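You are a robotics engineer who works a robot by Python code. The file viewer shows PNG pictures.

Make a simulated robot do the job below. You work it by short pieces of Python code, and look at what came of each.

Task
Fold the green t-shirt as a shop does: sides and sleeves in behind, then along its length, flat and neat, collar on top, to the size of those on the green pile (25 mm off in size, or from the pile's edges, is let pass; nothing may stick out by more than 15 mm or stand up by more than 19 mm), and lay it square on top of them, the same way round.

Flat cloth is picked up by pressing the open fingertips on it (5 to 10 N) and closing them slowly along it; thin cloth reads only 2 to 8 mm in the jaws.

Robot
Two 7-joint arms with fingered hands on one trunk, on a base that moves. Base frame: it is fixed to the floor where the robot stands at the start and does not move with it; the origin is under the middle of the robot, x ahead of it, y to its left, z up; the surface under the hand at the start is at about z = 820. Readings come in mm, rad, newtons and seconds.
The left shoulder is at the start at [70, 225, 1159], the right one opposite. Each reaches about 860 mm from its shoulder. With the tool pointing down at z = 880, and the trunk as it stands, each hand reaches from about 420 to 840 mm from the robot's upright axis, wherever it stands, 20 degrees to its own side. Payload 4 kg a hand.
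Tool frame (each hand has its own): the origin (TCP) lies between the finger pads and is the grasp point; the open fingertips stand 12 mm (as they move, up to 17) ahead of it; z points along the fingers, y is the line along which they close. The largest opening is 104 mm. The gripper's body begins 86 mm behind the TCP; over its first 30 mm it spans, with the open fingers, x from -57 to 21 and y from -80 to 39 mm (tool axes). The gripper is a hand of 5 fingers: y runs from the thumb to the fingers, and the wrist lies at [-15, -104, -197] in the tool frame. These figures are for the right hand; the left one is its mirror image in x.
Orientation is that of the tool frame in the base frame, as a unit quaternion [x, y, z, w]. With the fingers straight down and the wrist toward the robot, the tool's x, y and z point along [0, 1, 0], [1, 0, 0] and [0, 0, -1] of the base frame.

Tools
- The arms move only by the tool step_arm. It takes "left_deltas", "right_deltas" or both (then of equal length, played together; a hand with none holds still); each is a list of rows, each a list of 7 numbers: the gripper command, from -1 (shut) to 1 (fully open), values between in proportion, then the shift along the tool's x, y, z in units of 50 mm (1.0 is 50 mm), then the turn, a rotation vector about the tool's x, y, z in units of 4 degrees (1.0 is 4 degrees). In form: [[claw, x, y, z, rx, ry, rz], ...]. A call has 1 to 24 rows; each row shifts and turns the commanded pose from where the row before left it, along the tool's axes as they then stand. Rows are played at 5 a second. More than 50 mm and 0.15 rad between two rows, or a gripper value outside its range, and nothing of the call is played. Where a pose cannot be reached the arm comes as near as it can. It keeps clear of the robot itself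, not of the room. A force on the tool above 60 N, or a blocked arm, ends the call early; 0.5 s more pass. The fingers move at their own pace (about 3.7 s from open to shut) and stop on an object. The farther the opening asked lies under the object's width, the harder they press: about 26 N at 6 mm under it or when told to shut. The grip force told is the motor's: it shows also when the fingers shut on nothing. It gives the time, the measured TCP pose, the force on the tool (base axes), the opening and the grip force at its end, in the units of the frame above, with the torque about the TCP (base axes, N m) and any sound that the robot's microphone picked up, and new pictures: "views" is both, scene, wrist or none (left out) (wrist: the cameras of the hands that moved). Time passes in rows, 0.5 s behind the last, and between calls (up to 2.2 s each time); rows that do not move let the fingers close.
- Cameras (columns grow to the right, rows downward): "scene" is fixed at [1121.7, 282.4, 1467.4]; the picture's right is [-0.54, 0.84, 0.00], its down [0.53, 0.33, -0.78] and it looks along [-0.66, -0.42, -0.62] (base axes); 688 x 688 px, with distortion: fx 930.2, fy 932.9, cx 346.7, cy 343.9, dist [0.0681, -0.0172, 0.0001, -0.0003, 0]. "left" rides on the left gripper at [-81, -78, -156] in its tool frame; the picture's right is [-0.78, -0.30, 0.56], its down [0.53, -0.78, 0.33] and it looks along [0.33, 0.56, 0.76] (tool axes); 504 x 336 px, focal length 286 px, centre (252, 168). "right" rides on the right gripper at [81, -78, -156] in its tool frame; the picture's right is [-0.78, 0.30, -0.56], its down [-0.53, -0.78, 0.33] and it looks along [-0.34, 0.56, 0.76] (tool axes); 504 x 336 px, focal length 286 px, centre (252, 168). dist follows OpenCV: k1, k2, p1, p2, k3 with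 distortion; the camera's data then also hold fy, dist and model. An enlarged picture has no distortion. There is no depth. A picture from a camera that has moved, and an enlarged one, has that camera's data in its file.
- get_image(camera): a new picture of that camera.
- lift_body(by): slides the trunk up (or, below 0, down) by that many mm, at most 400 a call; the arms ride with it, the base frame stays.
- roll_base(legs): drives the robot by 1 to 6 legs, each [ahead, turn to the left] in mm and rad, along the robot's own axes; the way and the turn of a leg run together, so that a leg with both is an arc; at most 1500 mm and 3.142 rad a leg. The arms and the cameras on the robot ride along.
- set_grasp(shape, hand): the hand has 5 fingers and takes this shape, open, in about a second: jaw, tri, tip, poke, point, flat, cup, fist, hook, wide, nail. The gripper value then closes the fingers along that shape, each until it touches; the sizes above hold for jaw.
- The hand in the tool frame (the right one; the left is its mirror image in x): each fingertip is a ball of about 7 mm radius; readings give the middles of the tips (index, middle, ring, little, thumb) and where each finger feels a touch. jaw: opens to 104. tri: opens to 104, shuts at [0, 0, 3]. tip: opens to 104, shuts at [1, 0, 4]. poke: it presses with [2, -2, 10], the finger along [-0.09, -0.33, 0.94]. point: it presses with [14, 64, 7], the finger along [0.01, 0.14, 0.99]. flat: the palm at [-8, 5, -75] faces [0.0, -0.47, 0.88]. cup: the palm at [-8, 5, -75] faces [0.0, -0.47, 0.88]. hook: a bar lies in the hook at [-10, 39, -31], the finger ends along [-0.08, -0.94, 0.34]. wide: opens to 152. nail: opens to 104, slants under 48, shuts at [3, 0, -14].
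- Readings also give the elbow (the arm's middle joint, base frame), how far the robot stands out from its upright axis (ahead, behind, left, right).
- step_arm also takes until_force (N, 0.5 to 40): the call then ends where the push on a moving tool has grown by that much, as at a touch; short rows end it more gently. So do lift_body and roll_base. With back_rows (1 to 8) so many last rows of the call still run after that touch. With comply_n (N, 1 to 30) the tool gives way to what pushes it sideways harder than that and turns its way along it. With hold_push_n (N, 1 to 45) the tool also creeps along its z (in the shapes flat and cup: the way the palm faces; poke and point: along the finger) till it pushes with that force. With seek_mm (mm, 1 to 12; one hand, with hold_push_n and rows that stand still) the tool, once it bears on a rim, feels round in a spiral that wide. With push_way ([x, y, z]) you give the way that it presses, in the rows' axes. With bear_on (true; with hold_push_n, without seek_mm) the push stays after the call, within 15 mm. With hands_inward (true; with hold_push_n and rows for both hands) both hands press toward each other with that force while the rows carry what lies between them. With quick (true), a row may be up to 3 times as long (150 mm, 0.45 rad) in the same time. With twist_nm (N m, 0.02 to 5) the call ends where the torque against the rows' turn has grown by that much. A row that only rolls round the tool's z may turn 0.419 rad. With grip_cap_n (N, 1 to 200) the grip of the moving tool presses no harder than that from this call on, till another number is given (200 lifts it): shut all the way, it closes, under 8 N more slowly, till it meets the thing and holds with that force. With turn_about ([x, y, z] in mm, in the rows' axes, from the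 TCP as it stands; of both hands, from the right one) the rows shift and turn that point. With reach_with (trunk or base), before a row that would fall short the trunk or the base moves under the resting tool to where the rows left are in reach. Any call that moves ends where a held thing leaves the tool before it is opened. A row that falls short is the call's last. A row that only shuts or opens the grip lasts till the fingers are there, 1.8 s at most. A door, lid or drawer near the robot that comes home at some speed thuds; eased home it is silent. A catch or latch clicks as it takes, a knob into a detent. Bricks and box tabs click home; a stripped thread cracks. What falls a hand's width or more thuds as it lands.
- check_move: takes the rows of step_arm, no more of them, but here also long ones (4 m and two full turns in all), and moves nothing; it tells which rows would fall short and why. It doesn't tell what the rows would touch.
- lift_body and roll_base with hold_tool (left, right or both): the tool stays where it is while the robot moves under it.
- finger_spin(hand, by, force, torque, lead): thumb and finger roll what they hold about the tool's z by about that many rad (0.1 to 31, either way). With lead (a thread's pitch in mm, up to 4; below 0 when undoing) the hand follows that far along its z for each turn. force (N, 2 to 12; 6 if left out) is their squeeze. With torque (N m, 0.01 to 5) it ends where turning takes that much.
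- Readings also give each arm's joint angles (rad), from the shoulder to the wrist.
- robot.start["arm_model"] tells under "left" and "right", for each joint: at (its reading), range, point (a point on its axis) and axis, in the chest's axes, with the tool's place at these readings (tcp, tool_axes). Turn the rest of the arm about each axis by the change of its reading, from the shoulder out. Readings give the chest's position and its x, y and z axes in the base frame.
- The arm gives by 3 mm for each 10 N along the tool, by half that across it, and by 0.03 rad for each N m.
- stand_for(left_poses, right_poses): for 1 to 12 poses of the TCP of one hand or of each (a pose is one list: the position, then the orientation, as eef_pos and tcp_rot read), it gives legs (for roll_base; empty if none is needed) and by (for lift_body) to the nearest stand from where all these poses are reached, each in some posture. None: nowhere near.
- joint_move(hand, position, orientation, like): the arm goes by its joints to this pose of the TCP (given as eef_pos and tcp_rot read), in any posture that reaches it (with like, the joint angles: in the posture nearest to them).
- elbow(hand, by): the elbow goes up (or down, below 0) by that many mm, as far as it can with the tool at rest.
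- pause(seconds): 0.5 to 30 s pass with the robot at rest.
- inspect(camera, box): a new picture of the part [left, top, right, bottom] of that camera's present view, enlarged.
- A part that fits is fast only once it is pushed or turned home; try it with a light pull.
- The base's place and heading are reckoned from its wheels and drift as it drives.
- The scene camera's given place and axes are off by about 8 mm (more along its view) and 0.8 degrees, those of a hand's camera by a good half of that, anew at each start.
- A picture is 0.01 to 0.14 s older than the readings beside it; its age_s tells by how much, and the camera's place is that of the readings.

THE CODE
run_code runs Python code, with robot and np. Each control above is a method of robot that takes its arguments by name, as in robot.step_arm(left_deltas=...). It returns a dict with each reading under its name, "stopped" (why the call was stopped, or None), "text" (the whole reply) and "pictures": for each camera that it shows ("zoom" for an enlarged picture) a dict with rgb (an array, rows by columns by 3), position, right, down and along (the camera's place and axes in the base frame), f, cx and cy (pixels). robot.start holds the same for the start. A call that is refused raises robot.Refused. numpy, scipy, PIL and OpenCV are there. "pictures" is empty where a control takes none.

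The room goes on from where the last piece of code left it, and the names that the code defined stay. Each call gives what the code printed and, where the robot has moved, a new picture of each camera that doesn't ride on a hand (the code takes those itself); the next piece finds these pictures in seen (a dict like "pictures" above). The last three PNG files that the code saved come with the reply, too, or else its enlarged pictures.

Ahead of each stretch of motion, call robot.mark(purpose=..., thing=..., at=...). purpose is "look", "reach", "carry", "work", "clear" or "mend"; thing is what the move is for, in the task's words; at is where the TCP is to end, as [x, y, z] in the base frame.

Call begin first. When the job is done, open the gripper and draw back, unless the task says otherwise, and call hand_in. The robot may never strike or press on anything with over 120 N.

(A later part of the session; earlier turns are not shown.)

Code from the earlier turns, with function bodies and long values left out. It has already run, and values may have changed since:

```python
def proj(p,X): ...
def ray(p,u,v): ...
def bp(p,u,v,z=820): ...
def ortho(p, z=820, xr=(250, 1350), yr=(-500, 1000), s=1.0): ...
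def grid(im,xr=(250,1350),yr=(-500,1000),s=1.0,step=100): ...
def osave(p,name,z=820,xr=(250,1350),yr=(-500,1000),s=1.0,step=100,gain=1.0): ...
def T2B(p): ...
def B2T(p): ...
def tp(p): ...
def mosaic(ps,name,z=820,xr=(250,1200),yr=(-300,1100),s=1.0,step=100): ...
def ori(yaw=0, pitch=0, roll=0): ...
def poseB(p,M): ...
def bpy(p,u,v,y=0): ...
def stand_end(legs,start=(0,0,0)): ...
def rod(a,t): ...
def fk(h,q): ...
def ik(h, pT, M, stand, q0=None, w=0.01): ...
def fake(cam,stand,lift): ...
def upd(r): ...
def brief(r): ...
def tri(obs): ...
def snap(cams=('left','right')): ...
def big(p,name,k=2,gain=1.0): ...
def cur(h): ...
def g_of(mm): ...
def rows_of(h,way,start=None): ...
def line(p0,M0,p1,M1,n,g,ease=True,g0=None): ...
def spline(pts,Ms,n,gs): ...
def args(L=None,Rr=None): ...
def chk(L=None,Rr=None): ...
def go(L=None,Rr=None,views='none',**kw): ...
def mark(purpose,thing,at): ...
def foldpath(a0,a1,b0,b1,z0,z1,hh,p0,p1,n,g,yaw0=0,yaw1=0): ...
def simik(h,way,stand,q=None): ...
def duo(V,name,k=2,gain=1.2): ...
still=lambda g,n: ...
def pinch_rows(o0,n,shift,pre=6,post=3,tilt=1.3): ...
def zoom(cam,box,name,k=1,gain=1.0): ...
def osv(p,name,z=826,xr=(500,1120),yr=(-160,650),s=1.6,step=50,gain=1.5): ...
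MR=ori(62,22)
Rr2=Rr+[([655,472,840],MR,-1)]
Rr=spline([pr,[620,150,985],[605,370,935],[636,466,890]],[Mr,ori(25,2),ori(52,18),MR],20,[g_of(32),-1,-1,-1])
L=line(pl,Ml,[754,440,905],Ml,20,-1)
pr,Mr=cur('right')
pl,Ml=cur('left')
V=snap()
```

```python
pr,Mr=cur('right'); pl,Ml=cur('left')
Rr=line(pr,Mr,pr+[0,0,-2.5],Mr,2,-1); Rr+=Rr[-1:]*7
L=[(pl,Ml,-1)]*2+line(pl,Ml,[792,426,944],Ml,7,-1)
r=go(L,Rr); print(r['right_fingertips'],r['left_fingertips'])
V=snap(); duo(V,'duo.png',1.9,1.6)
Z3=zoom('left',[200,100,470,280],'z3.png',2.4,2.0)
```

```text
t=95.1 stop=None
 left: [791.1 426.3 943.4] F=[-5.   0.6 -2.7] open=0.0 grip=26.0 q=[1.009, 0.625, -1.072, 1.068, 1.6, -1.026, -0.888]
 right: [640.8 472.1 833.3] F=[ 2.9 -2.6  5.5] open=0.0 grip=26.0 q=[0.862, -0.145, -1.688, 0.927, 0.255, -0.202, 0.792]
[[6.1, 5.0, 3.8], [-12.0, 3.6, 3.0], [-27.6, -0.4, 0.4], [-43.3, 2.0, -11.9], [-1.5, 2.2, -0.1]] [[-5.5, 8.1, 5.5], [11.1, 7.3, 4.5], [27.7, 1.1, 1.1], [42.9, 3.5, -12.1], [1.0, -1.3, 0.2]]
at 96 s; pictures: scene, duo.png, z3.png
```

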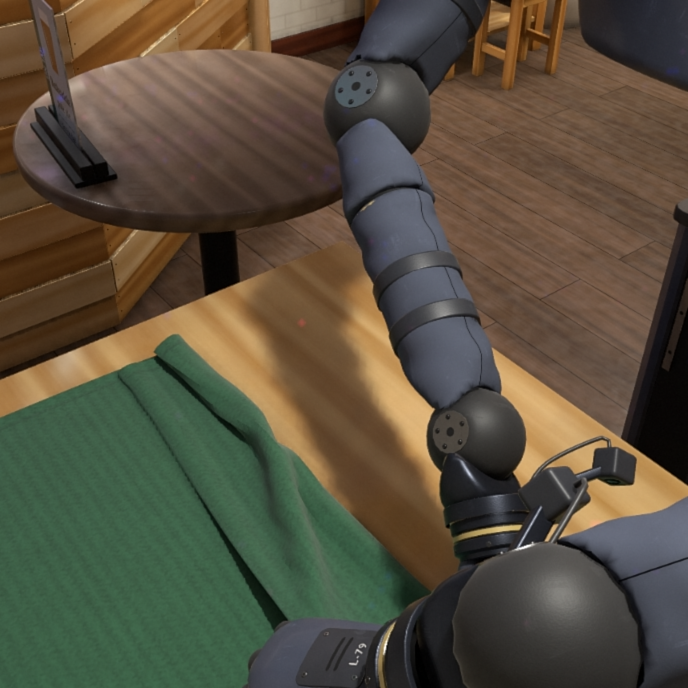

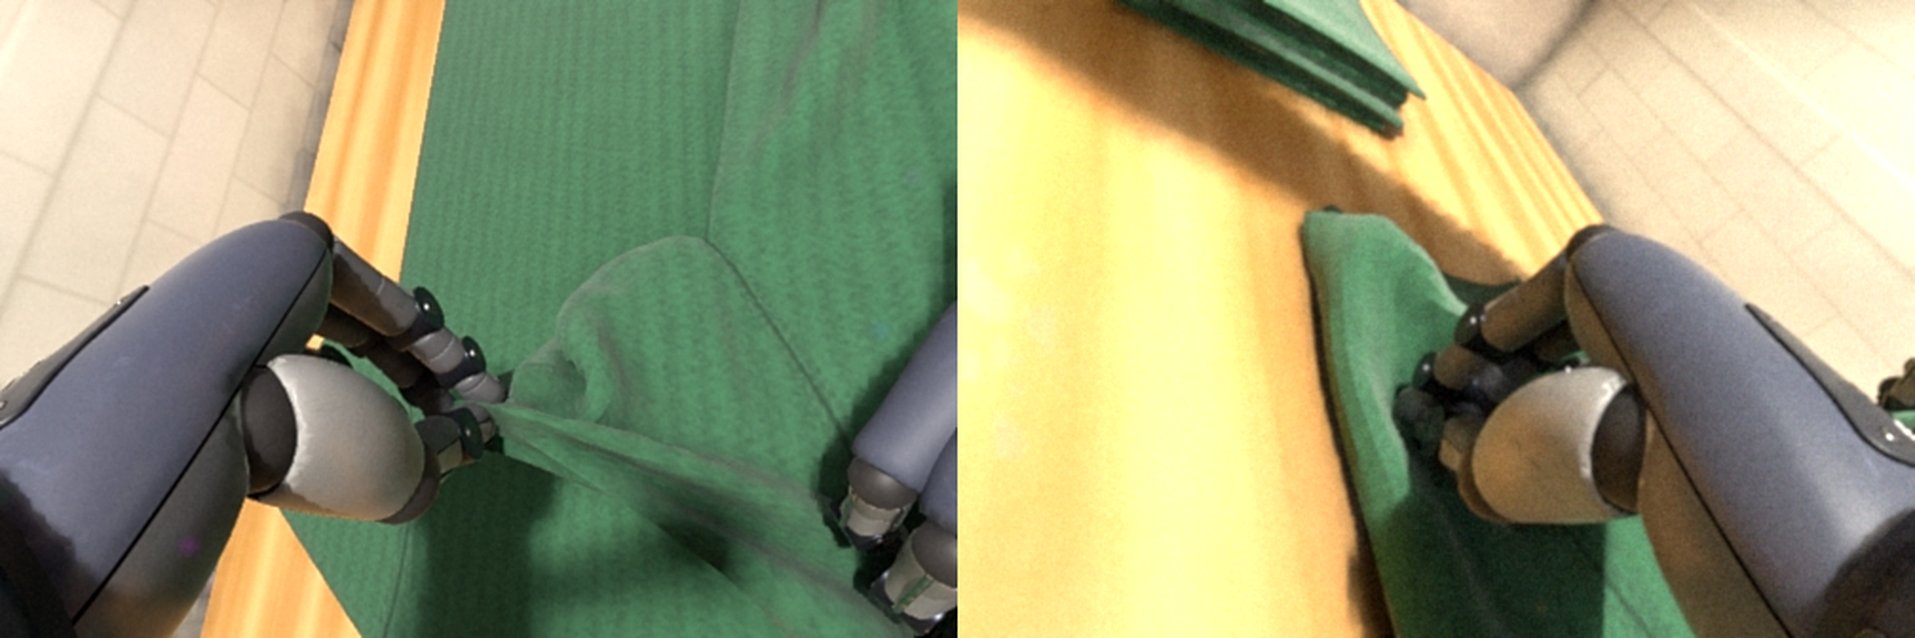

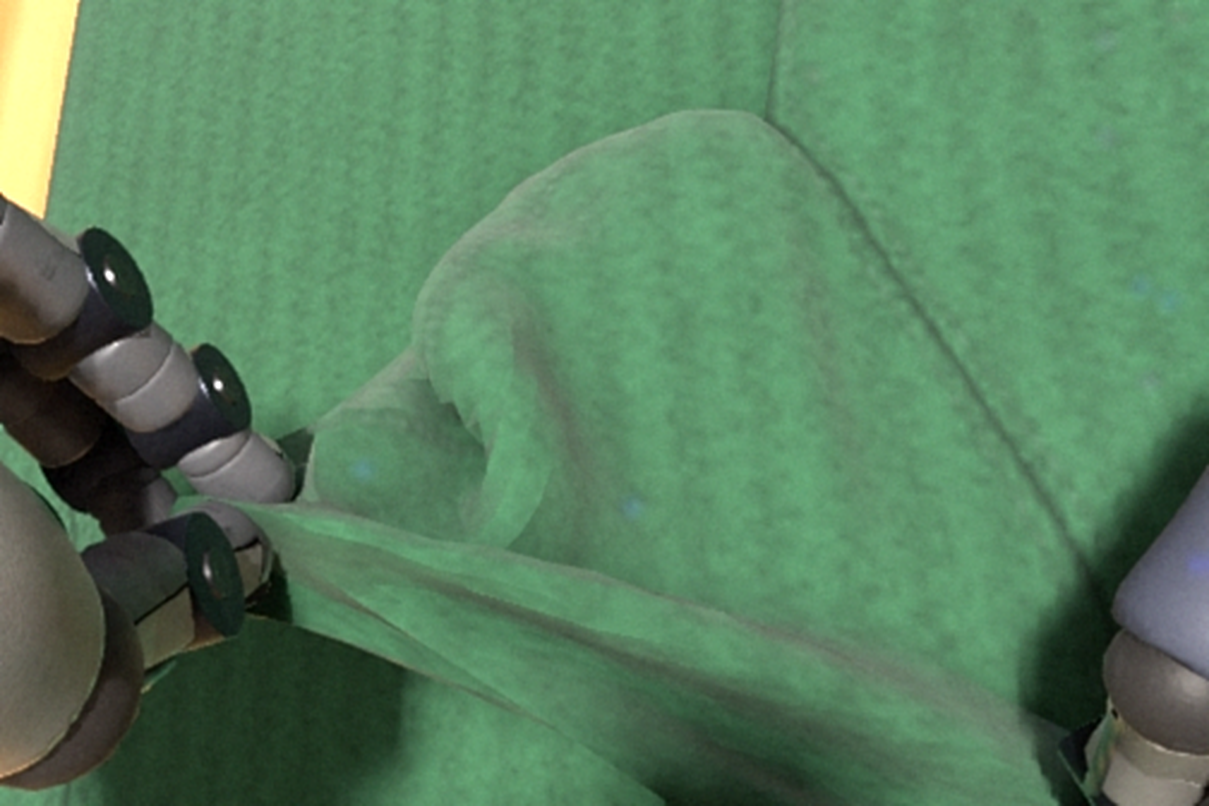

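```python
mark('mend','take the near hem corner of the green t-shirt to lay the side anew',[672,-72,880])
pr,Mr=cur('right'); pl,Ml=cur('left')
g=g_of(27)
Rr=spline([pr,pr+[-8,-10,45],[600,330,935],[640,80,945],[690,-70,895]],[Mr,Mr,ori(48,15),ori(18,-2),ori(0,-12)],24,[-1,-1,-0.8,g,g])
L=line(pl,Ml,[765,428,940],Ml,4,-1); L+=L[-1:]*20
chk(L,Rr)
r=go(L,Rr)
V=snap(('left','right','scene')); duo(V,'duo.png',1.9,1.6)
osv(V['right'],'mr.png',828,(560,780),(-140,120),4,20,1.8)
zoom('scene',[100,310,340,550],'z1.png',1.5,1.6);
```

```text
every row is in reach
left fingertips at the last pose, as now bent (base frame): [[862.0, 130.0, 936.0], [878.0, 135.0, 937.0], [894.0, 143.0, 940.0], [909.0, 143.0, 953.0], [867.0, 141.0, 941.0]]
right fingertips at the last pose, as now bent (base frame): [[631.0, -298.0, 887.0], [624.0, -314.0, 889.0], [615.0, -328.0, 892.0], [614.0, -344.0, 904.0], [626.0, -305.0, 892.0]]
t=100.9 stop=None
 left: [766.3 428.  940.9] F=[-1.9 -0.5  2.4] open=0.0 grip=25.9 q=[0.956, 0.703, -1.07, 1.216, 1.578, -0.997, -0.82]
 right: [690.9 -70.1 891.6] F=[-0.5 -1.2  1.2] open=27.8 grip=0.0 q=[0.976, 0.934, -1.405, 1.63, 0.859, -0.963, 0.866]
at 101 s; pictures: scene, duo.png, mr.png, z1.png
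```

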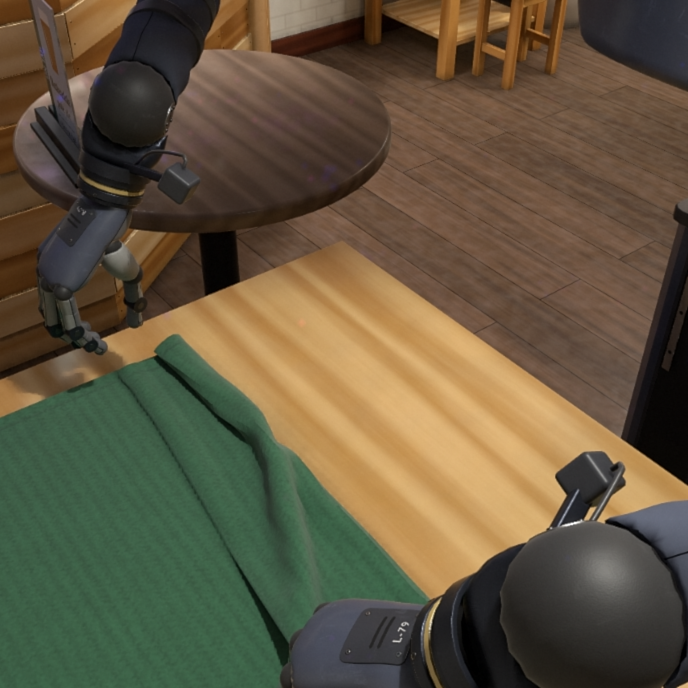

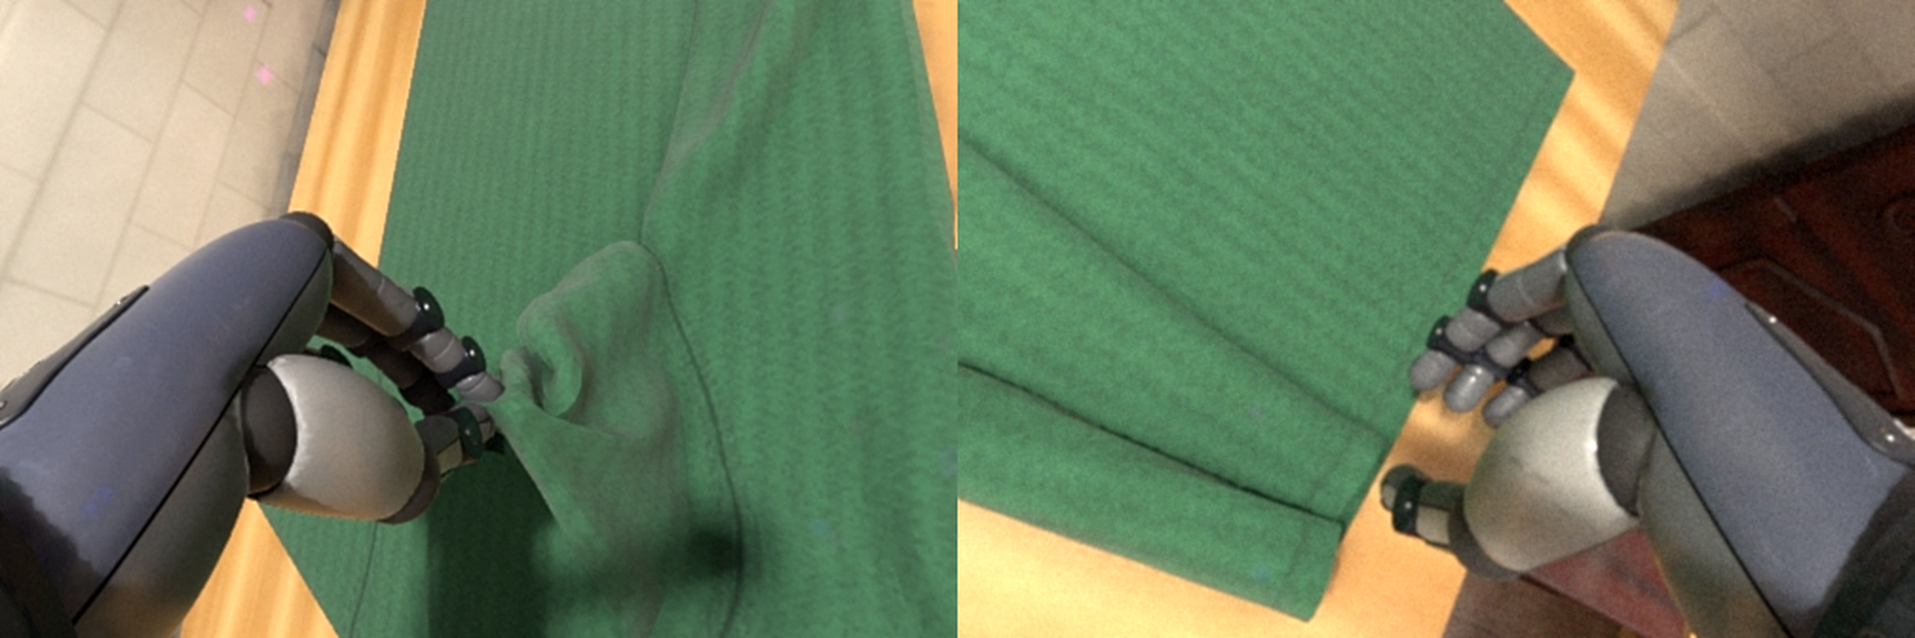

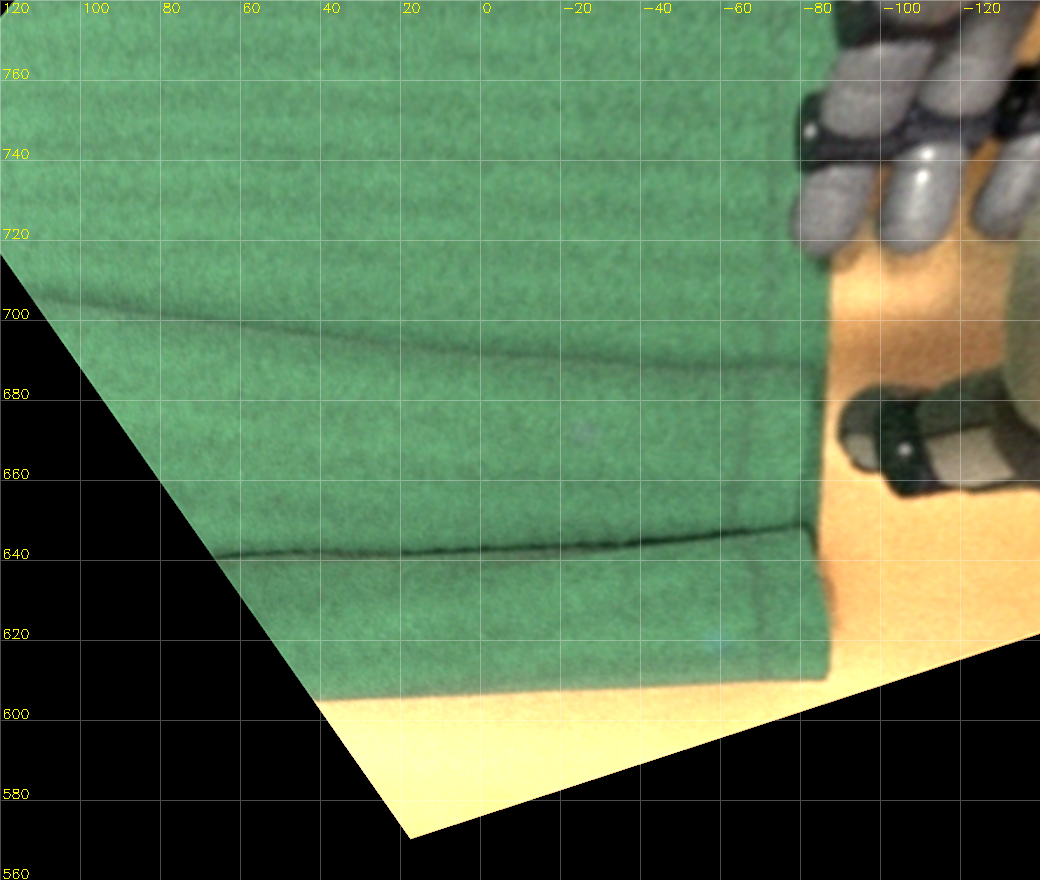

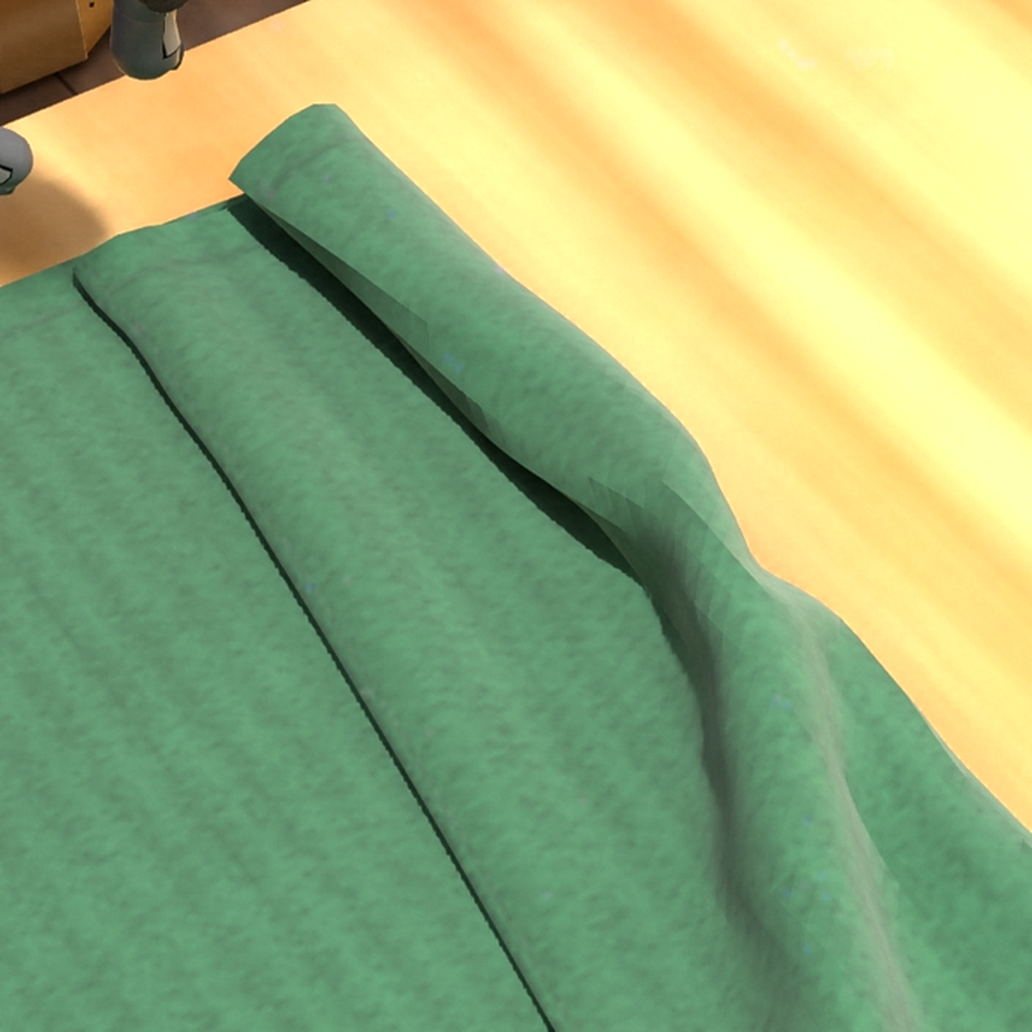

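```python
pr,Mr=cur('right'); MR=ori(0,3.5)
r=go(None,line(pr,Mr,[678,-62,840],MR,7,g))
r=upd(robot.step_arm(right_deltas=[[g,0,0,0,0,0,0]]*9,hold_push_n=5,views='none')); brief(r); print(r['right_fingertips'])
zoom('scene',[90,320,210,440],'z0.png',1.2,1.6);
r=upd(robot.step_arm(right_deltas=pinch_rows(27,8,-13,pre=2,post=3,tilt=0),hold_push_n=5,views='none')); brief(r); print(r['right_fingertips'])
zoom('scene',[90,320,210,440],'z1.png',1.2,1.6);
zoom('right',[150,160,330,280],'z2.png',2,1.8);
```

```text
t=102.7 stop=None
 left: [766.  428.  941.1] F=[-1.8 -0.6  2.4] open=0.0 grip=26.2 q=[0.956, 0.702, -1.07, 1.215, 1.578, -0.995, -0.82]
 right: [678.1 -62.2 840.4] F=[ 1.4 -0.1  0.3] open=27.9 grip=0.0 q=[0.731, 0.951, -1.384, 1.702, 0.246, -0.775, 1.274]
t=104.7 stop=None
 left: [765.5 428.1 941.3] F=[-1.8 -0.6  2.2] open=0.0 grip=26.2 q=[0.956, 0.702, -1.07, 1.215, 1.578, -0.995, -0.82]
 right: [678.2 -61.9 836.6] F=[ 0.1 -1.4  5.2] open=26.2 grip=0.0 q=[0.728, 0.942, -1.384, 1.688, 0.246, -0.768, 1.272]
[[5.5, 20.9, 4.1], [-11.1, 21.1, 4.0], [-28.4, 21.3, -0.3], [-42.3, 22.8, -11.7], [0.1, -22.8, 3.3]]
t=107.9 stop=None
 left: [765.5 428.6 941.4] F=[-1.9 -0.6  2.3] open=0.0 grip=26.4 q=[0.956, 0.702, -1.07, 1.215, 1.578, -0.995, -0.82]
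 right: [666.2 -60.6 832.2] F=[ 2.5 -1.8  5.5] open=4.9 grip=26.1 q=[0.691, 0.956, -1.375, 1.716, 0.195, -0.771, 1.307]
[[2.3, 9.7, 4.1], [-12.1, 7.4, 2.8], [-28.2, 4.4, -0.1], [-42.7, 5.3, -11.5], [-1.7, -1.9, -1.3]]
at 108 s; pictures: scene, z0.png, z1.png, z2.png
```

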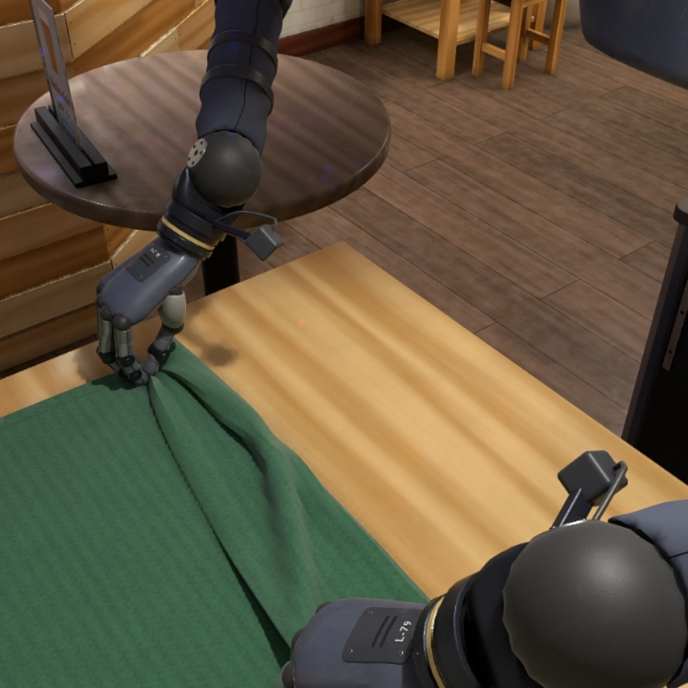

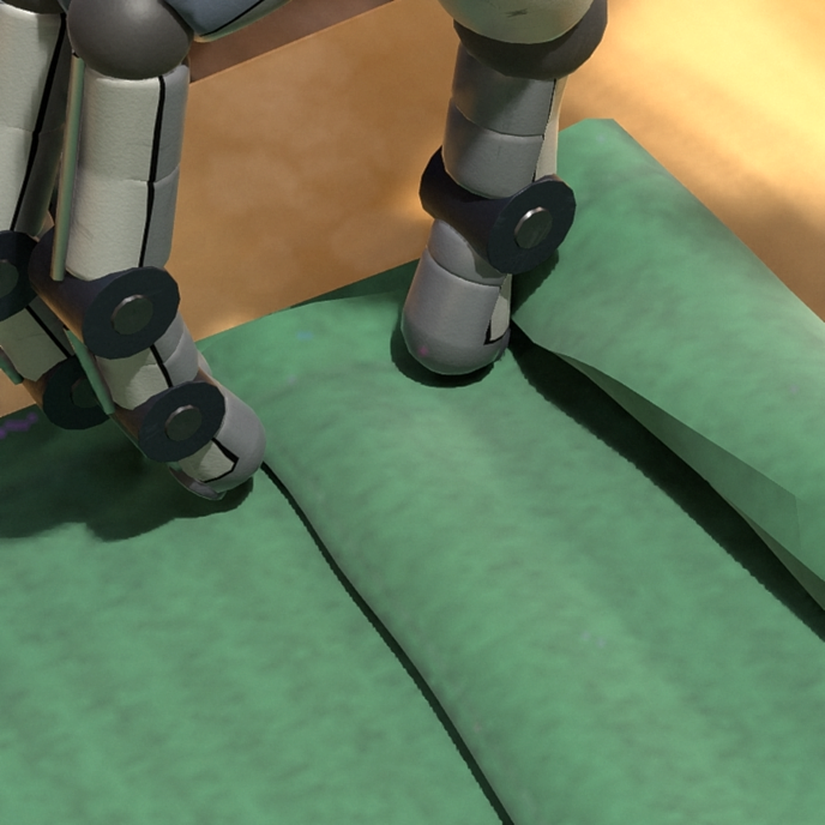

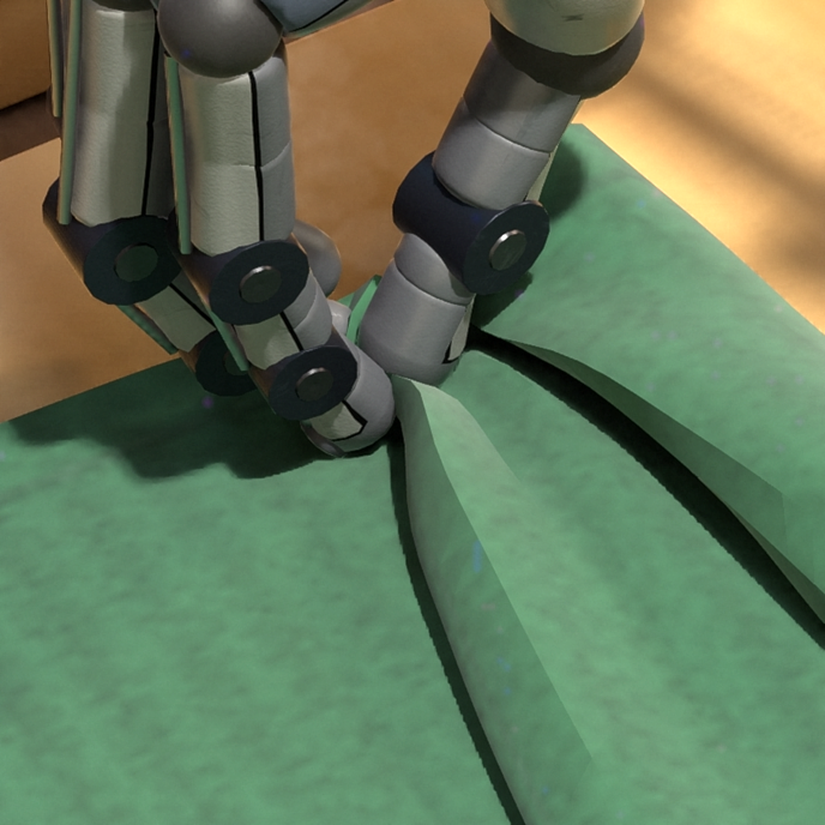

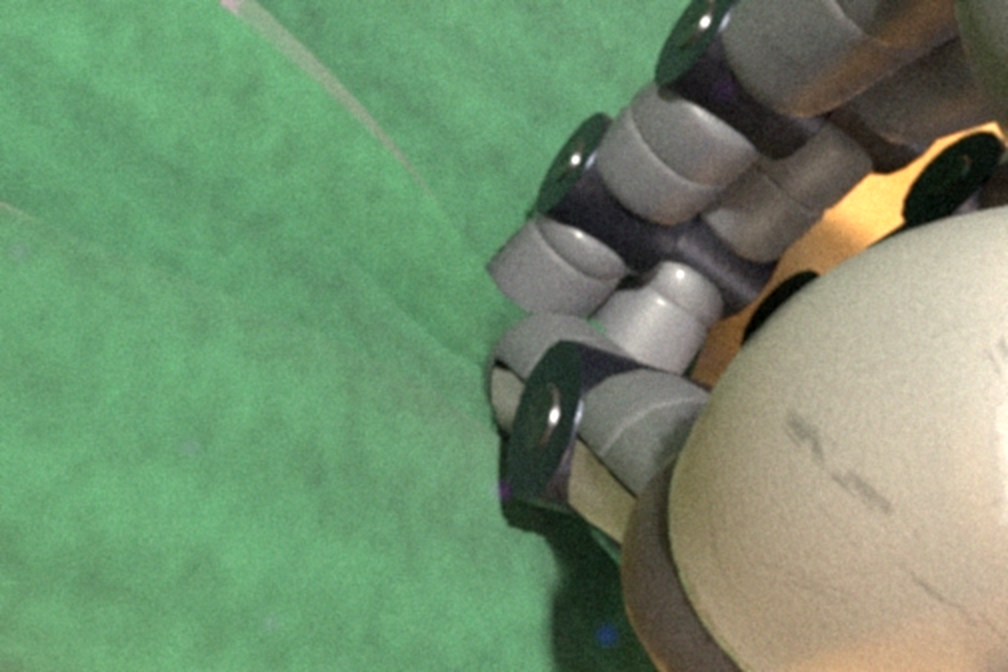

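```python
mark('mend','raise the near side of the green t-shirt to lay it anew',[590,428,1025])
pr,Mr=cur('right'); pl,Ml=cur('left')
L=spline([pl,[700,428,992],[585,428,1022]],[Ml,ori(-60,0),ori(-56,0)],14,-1)
Rr=spline([pr,[664,-62,870],[635,-65,912],[585,-68,915]],[Mr,ori(0,0),ori(0,-3),ori(0,-3)],14,-1)
chk(L,Rr)
r=go(L,Rr)
V=snap(('left','right','scene')); duo(V,'duo.png',1.9,1.6)
zoom('scene',[100,250,540,688],'z1.png',1.5,1.6);
```

```text
every row is in reach
left fingertips at the last pose, as now bent (base frame): [[693.0, 191.0, 1016.0], [709.0, 197.0, 1017.0], [724.0, 207.0, 1020.0], [739.0, 209.0, 1033.0], [697.0, 202.0, 1021.0]]
right fingertips at the last pose, as now bent (base frame): [[536.0, -265.0, 907.0], [529.0, -278.0, 908.0], [519.0, -292.0, 912.0], [516.0, -307.0, 923.0], [524.0, -265.0, 913.0]]
t=111.3 stop=None
 left: [ 585.7  427.5 1021.1] F=[-1.5 -1.7 -0.5] open=0.0 grip=25.9 q=[0.817, 1.227, -1.056, 2.133, 1.36, -0.887, -0.168]
 right: [584.8 -68.5 911.5] F=[ 2.3  1.3 -1.1] open=4.7 grip=26.0 q=[0.744, 1.201, -1.356, 2.121, 0.429, -0.993, 1.237]
at 112 s; pictures: scene, duo.png, z1.png
```

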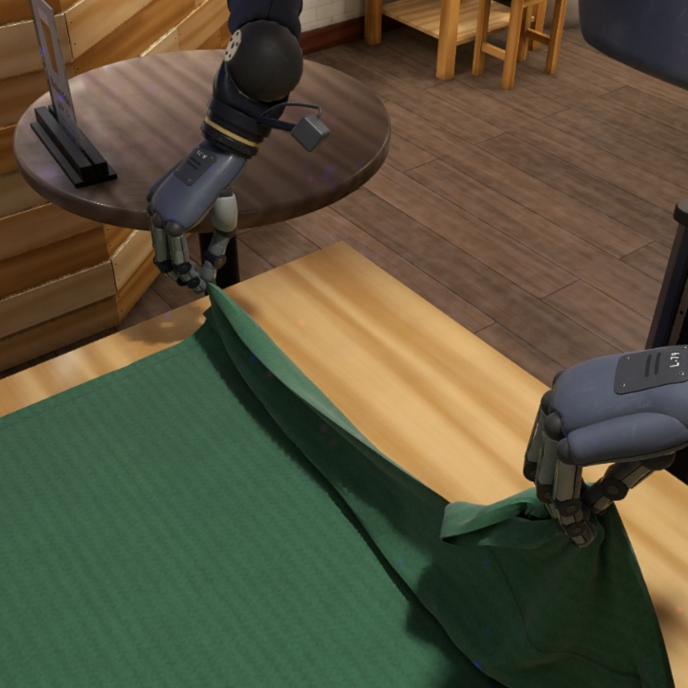

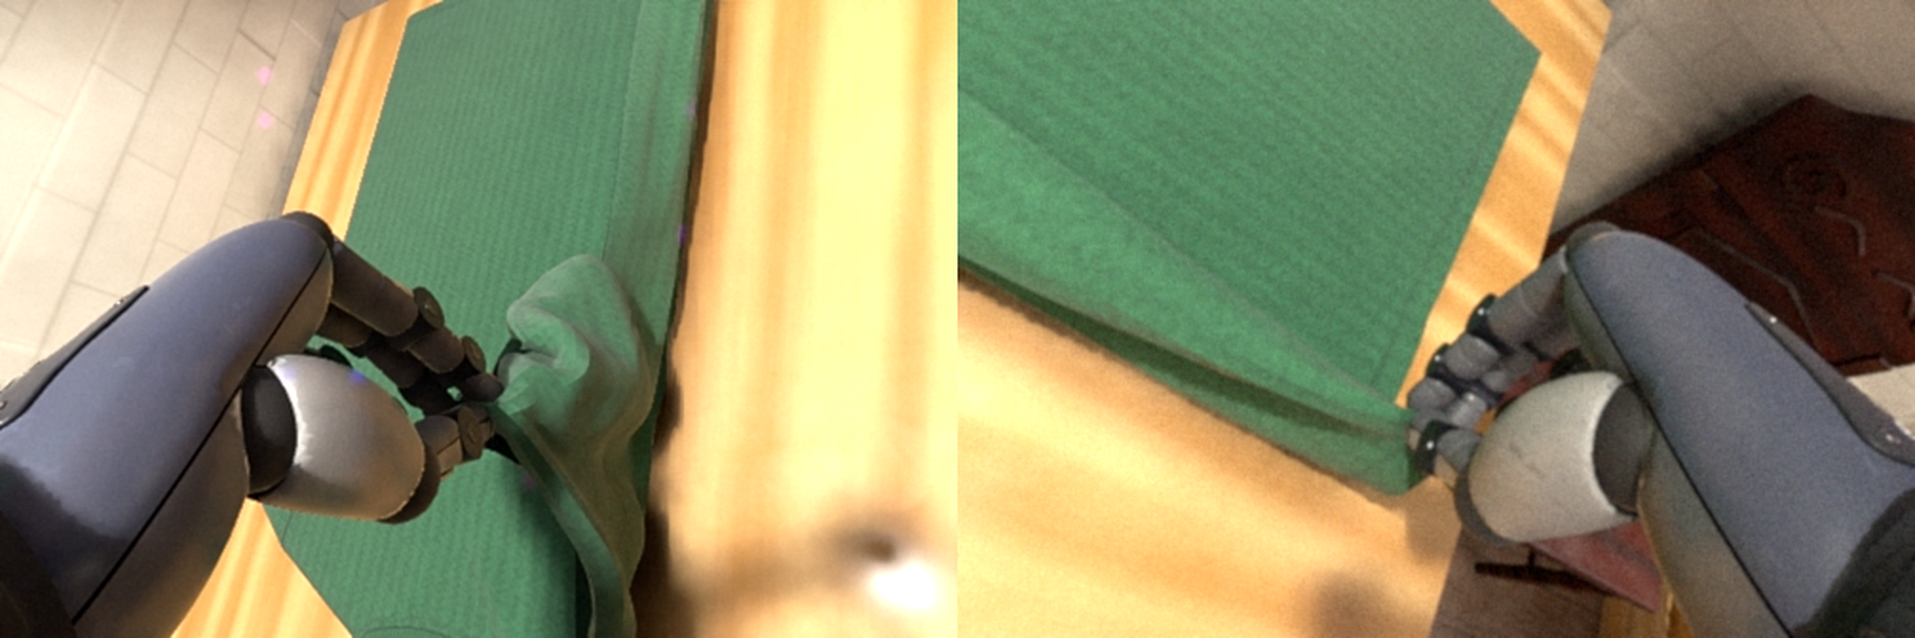

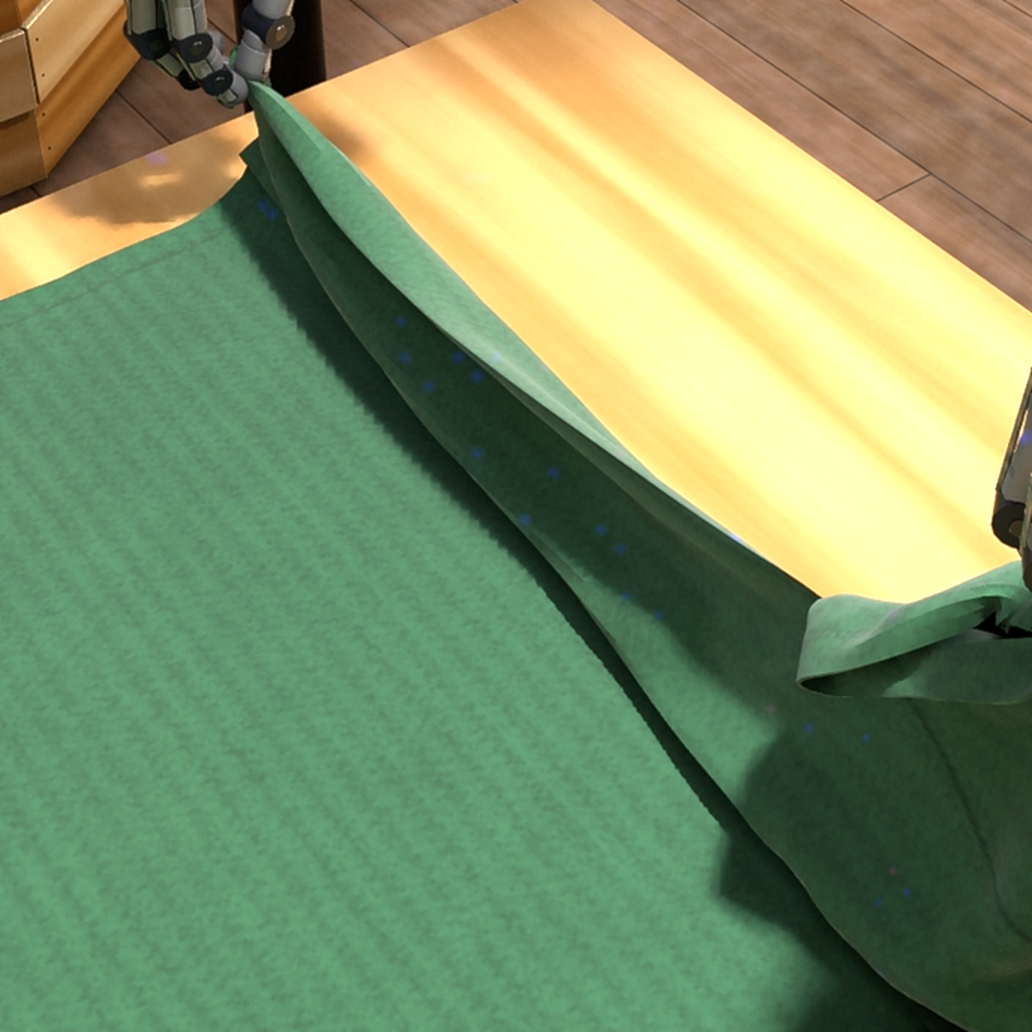

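```python
pr,Mr=cur('right'); pl,Ml=cur('left')
L=spline([pl,[500,428,1012],[430,428,975]],[Ml,ori(-72,0),ori(-86,0)],12,-1)
Rr=spline([pr,[545,-70,905],[510,-72,880]],[Mr,ori(0,0),ori(0,0)],12,-1)
chk(L,Rr)
```

```text
every row is in reach
left fingertips at the last pose, as now bent (base frame): [[541.0, 247.0, 970.0], [558.0, 244.0, 971.0], [576.0, 245.0, 974.0], [590.0, 239.0, 987.0], [551.0, 254.0, 975.0]]
right fingertips at the last pose, as now bent (base frame): [[465.0, -243.0, 876.0], [458.0, -255.0, 877.0], [448.0, -269.0, 880.0], [445.0, -284.0, 892.0], [452.0, -242.0, 881.0]]
at 112 s; pictures: scene
```

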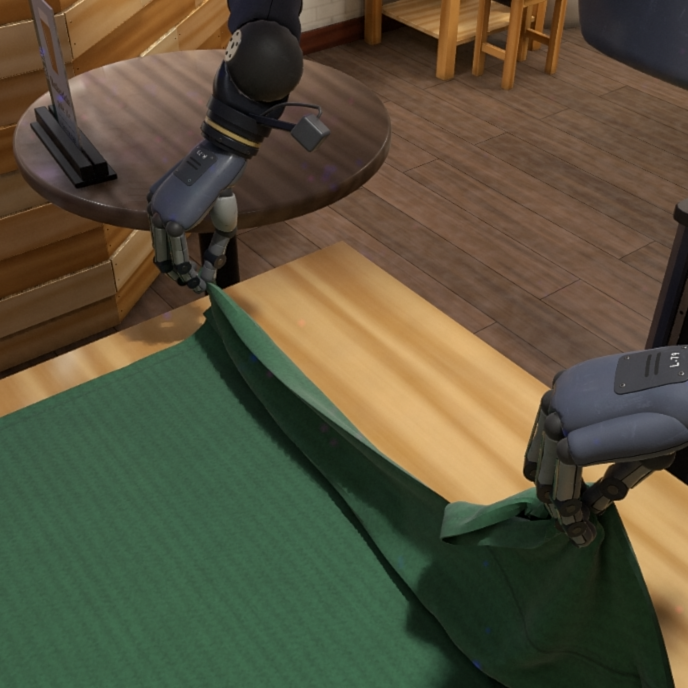

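```python
r=go(L,Rr)
V=snap(('left','right','scene')); duo(V,'duo.png',1.9,1.6)
zoom('scene',[200,200,688,688],'z1.png',1.6,1.6);
```

```text
t=115.1 stop=None
 left: [429.3 426.3 975. ] F=[ 0.3  0.4 -0.2] open=0.0 grip=25.7 q=[0.585, 1.459, -1.166, 2.375, 1.531, -0.731, -0.778]
 right: [510.  -71.7 880.2] F=[ 1.2  0.7 -0.4] open=4.7 grip=25.8 q=[0.546, 1.302, -1.447, 2.241, 0.028, -0.932, 1.52]
at 116 s; pictures: scene, duo.png, z1.png
```

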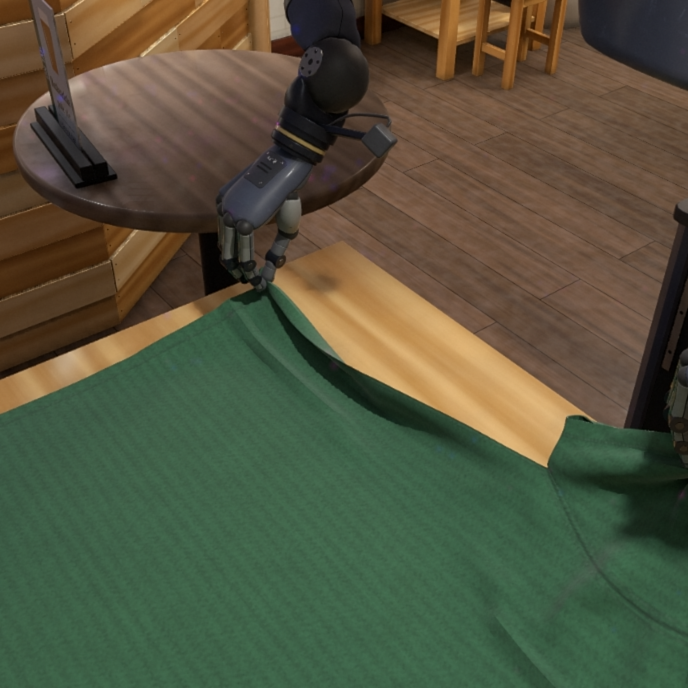

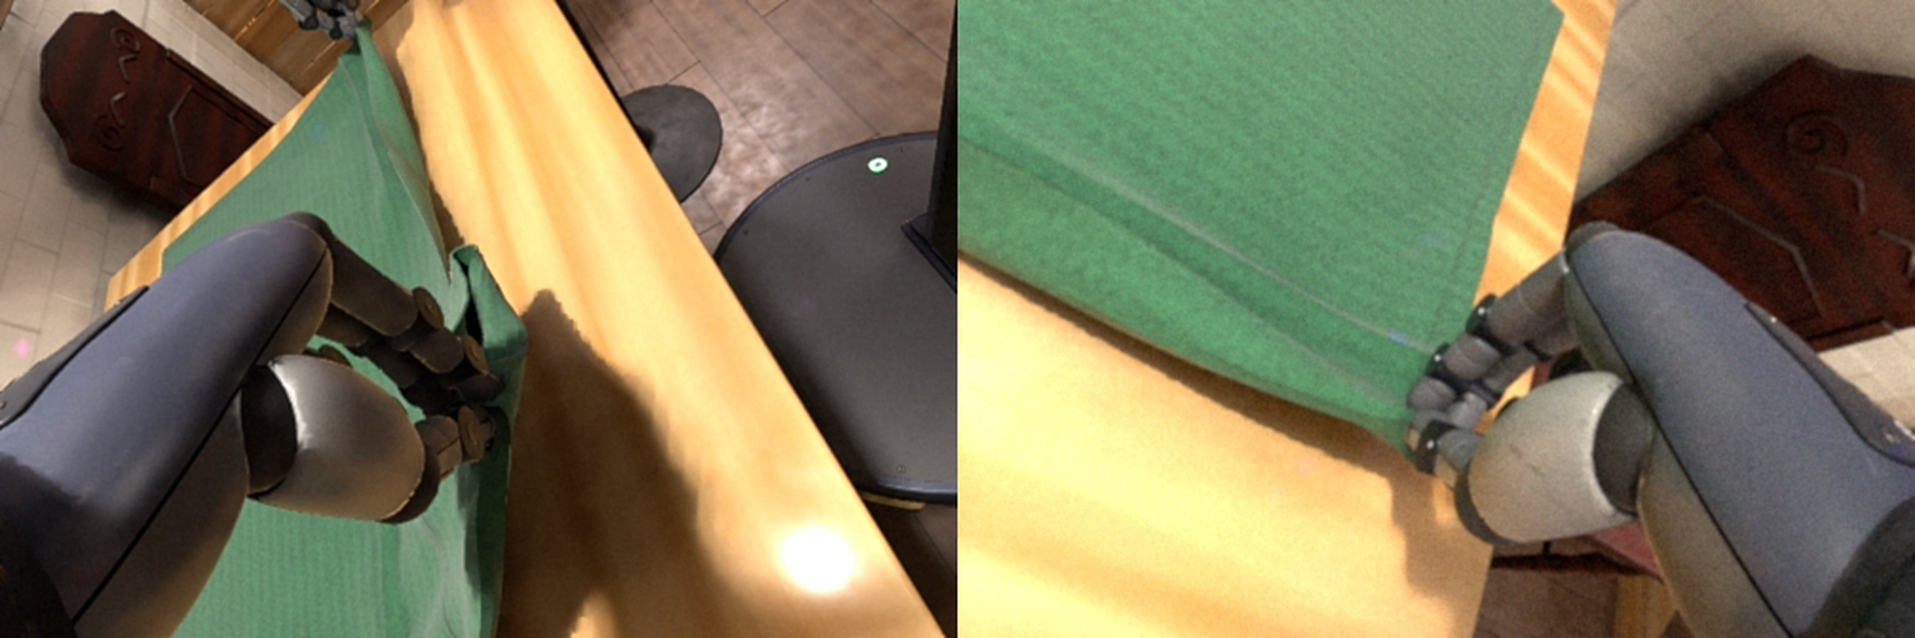

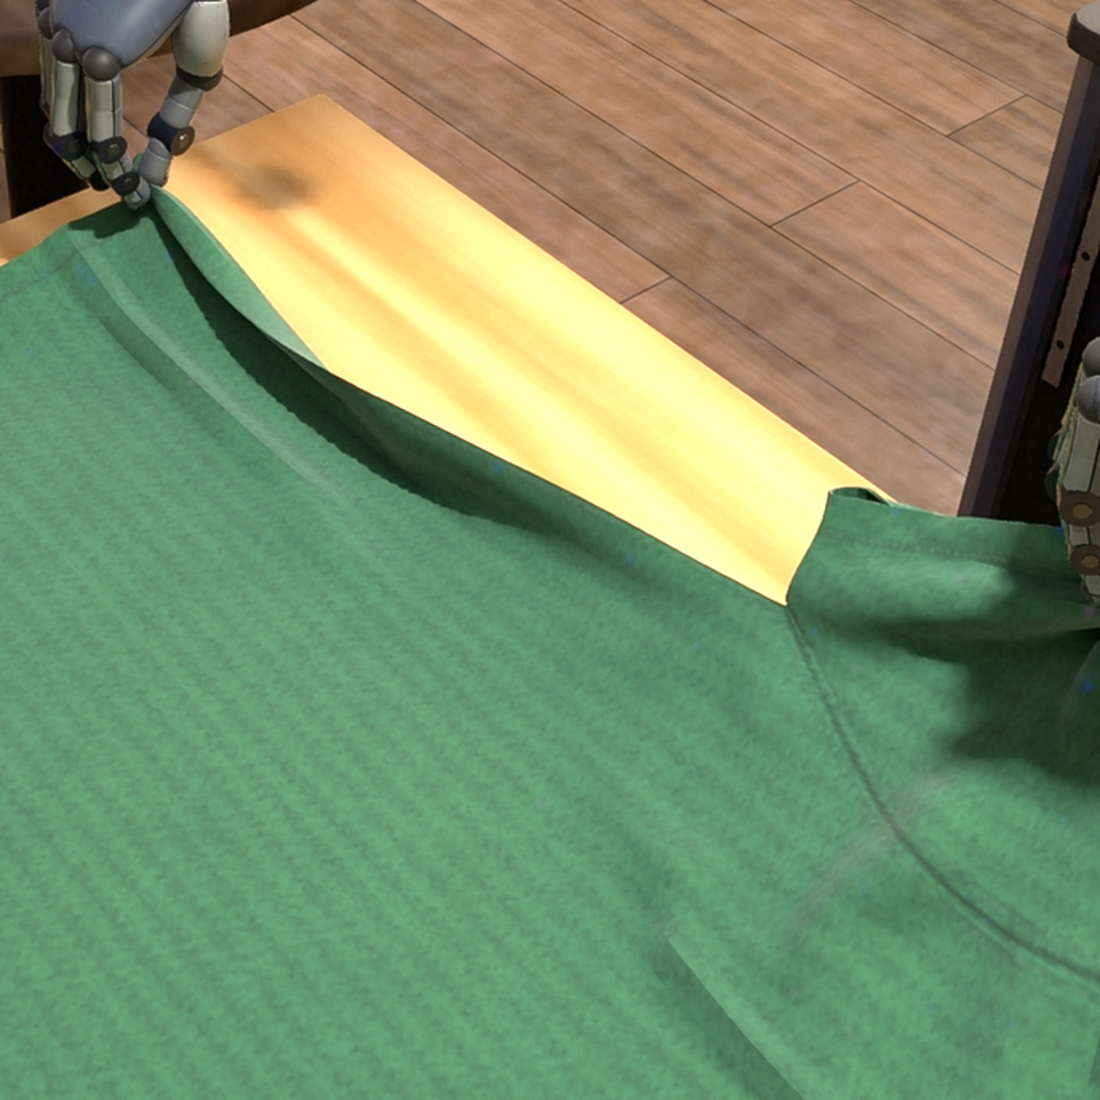

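```python
print('far hem corner',B2T(bp(V['right'],(1563-958)/1.9,10/1.9,822)))
mark('work','fold the near side and sleeve of the green t-shirt in',[784,418,845])
pr,Mr=cur('right'); pl,Ml=cur('left')
L=spline([pl,[505,427,1003],[590,425,1013],[690,422,980],[755,420,912],[782,418,850]],[Ml,ori(-72,0),ori(-62,0),ori(-60,0),ori(-60,0),ori(-60,0)],24,-1)
Rr=spline([pr,[545,-69,898],[585,-67,902],[625,-66,888],[650,-65,864],[662,-65,844]],[Mr,ori(0,-2),ori(0,-8),ori(0,-14),ori(0,-20),ori(0,-25)],24,-1)
chk(L,Rr)
r=go(L,Rr)
V=snap(('left','right','scene')); duo(V,'duo.png',1.9,1.6)
osv(V['scene'],'ms.png',826,(500,850),(-160,500)); osv(V['left'],'ml.png',828,(550,900),(150,600),2.5)
```

```text
far hem corner [947.64 -91.37 822.  ]
every row is in reach
left fingertips at the last pose, as now bent (base frame): [[874.0, 115.0, 846.0], [891.0, 120.0, 847.0], [906.0, 129.0, 850.0], [921.0, 130.0, 863.0], [879.0, 126.0, 851.0]]
right fingertips at the last pose, as now bent (base frame): [[608.0, -288.0, 836.0], [601.0, -300.0, 838.0], [593.0, -315.0, 843.0], [594.0, -332.0, 853.0], [598.0, -288.0, 846.0]]
t=121.2 stop=None
 left: [783.1 416.9 851. ] F=[-1.7 -1.1 -0.3] open=0.0 grip=26.1 q=[0.888, 0.525, -1.075, 0.899, 1.611, -0.874, -1.021]
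 right: [662.1 -64.9 844.3] F=[ 1.4 -1.7  0.3] open=4.6 grip=26.6 q=[0.93, 0.829, -1.401, 1.461, 1.016, -1.061, 0.726]
at 121 s; pictures: scene, duo.png, ms.png, ml.png
```

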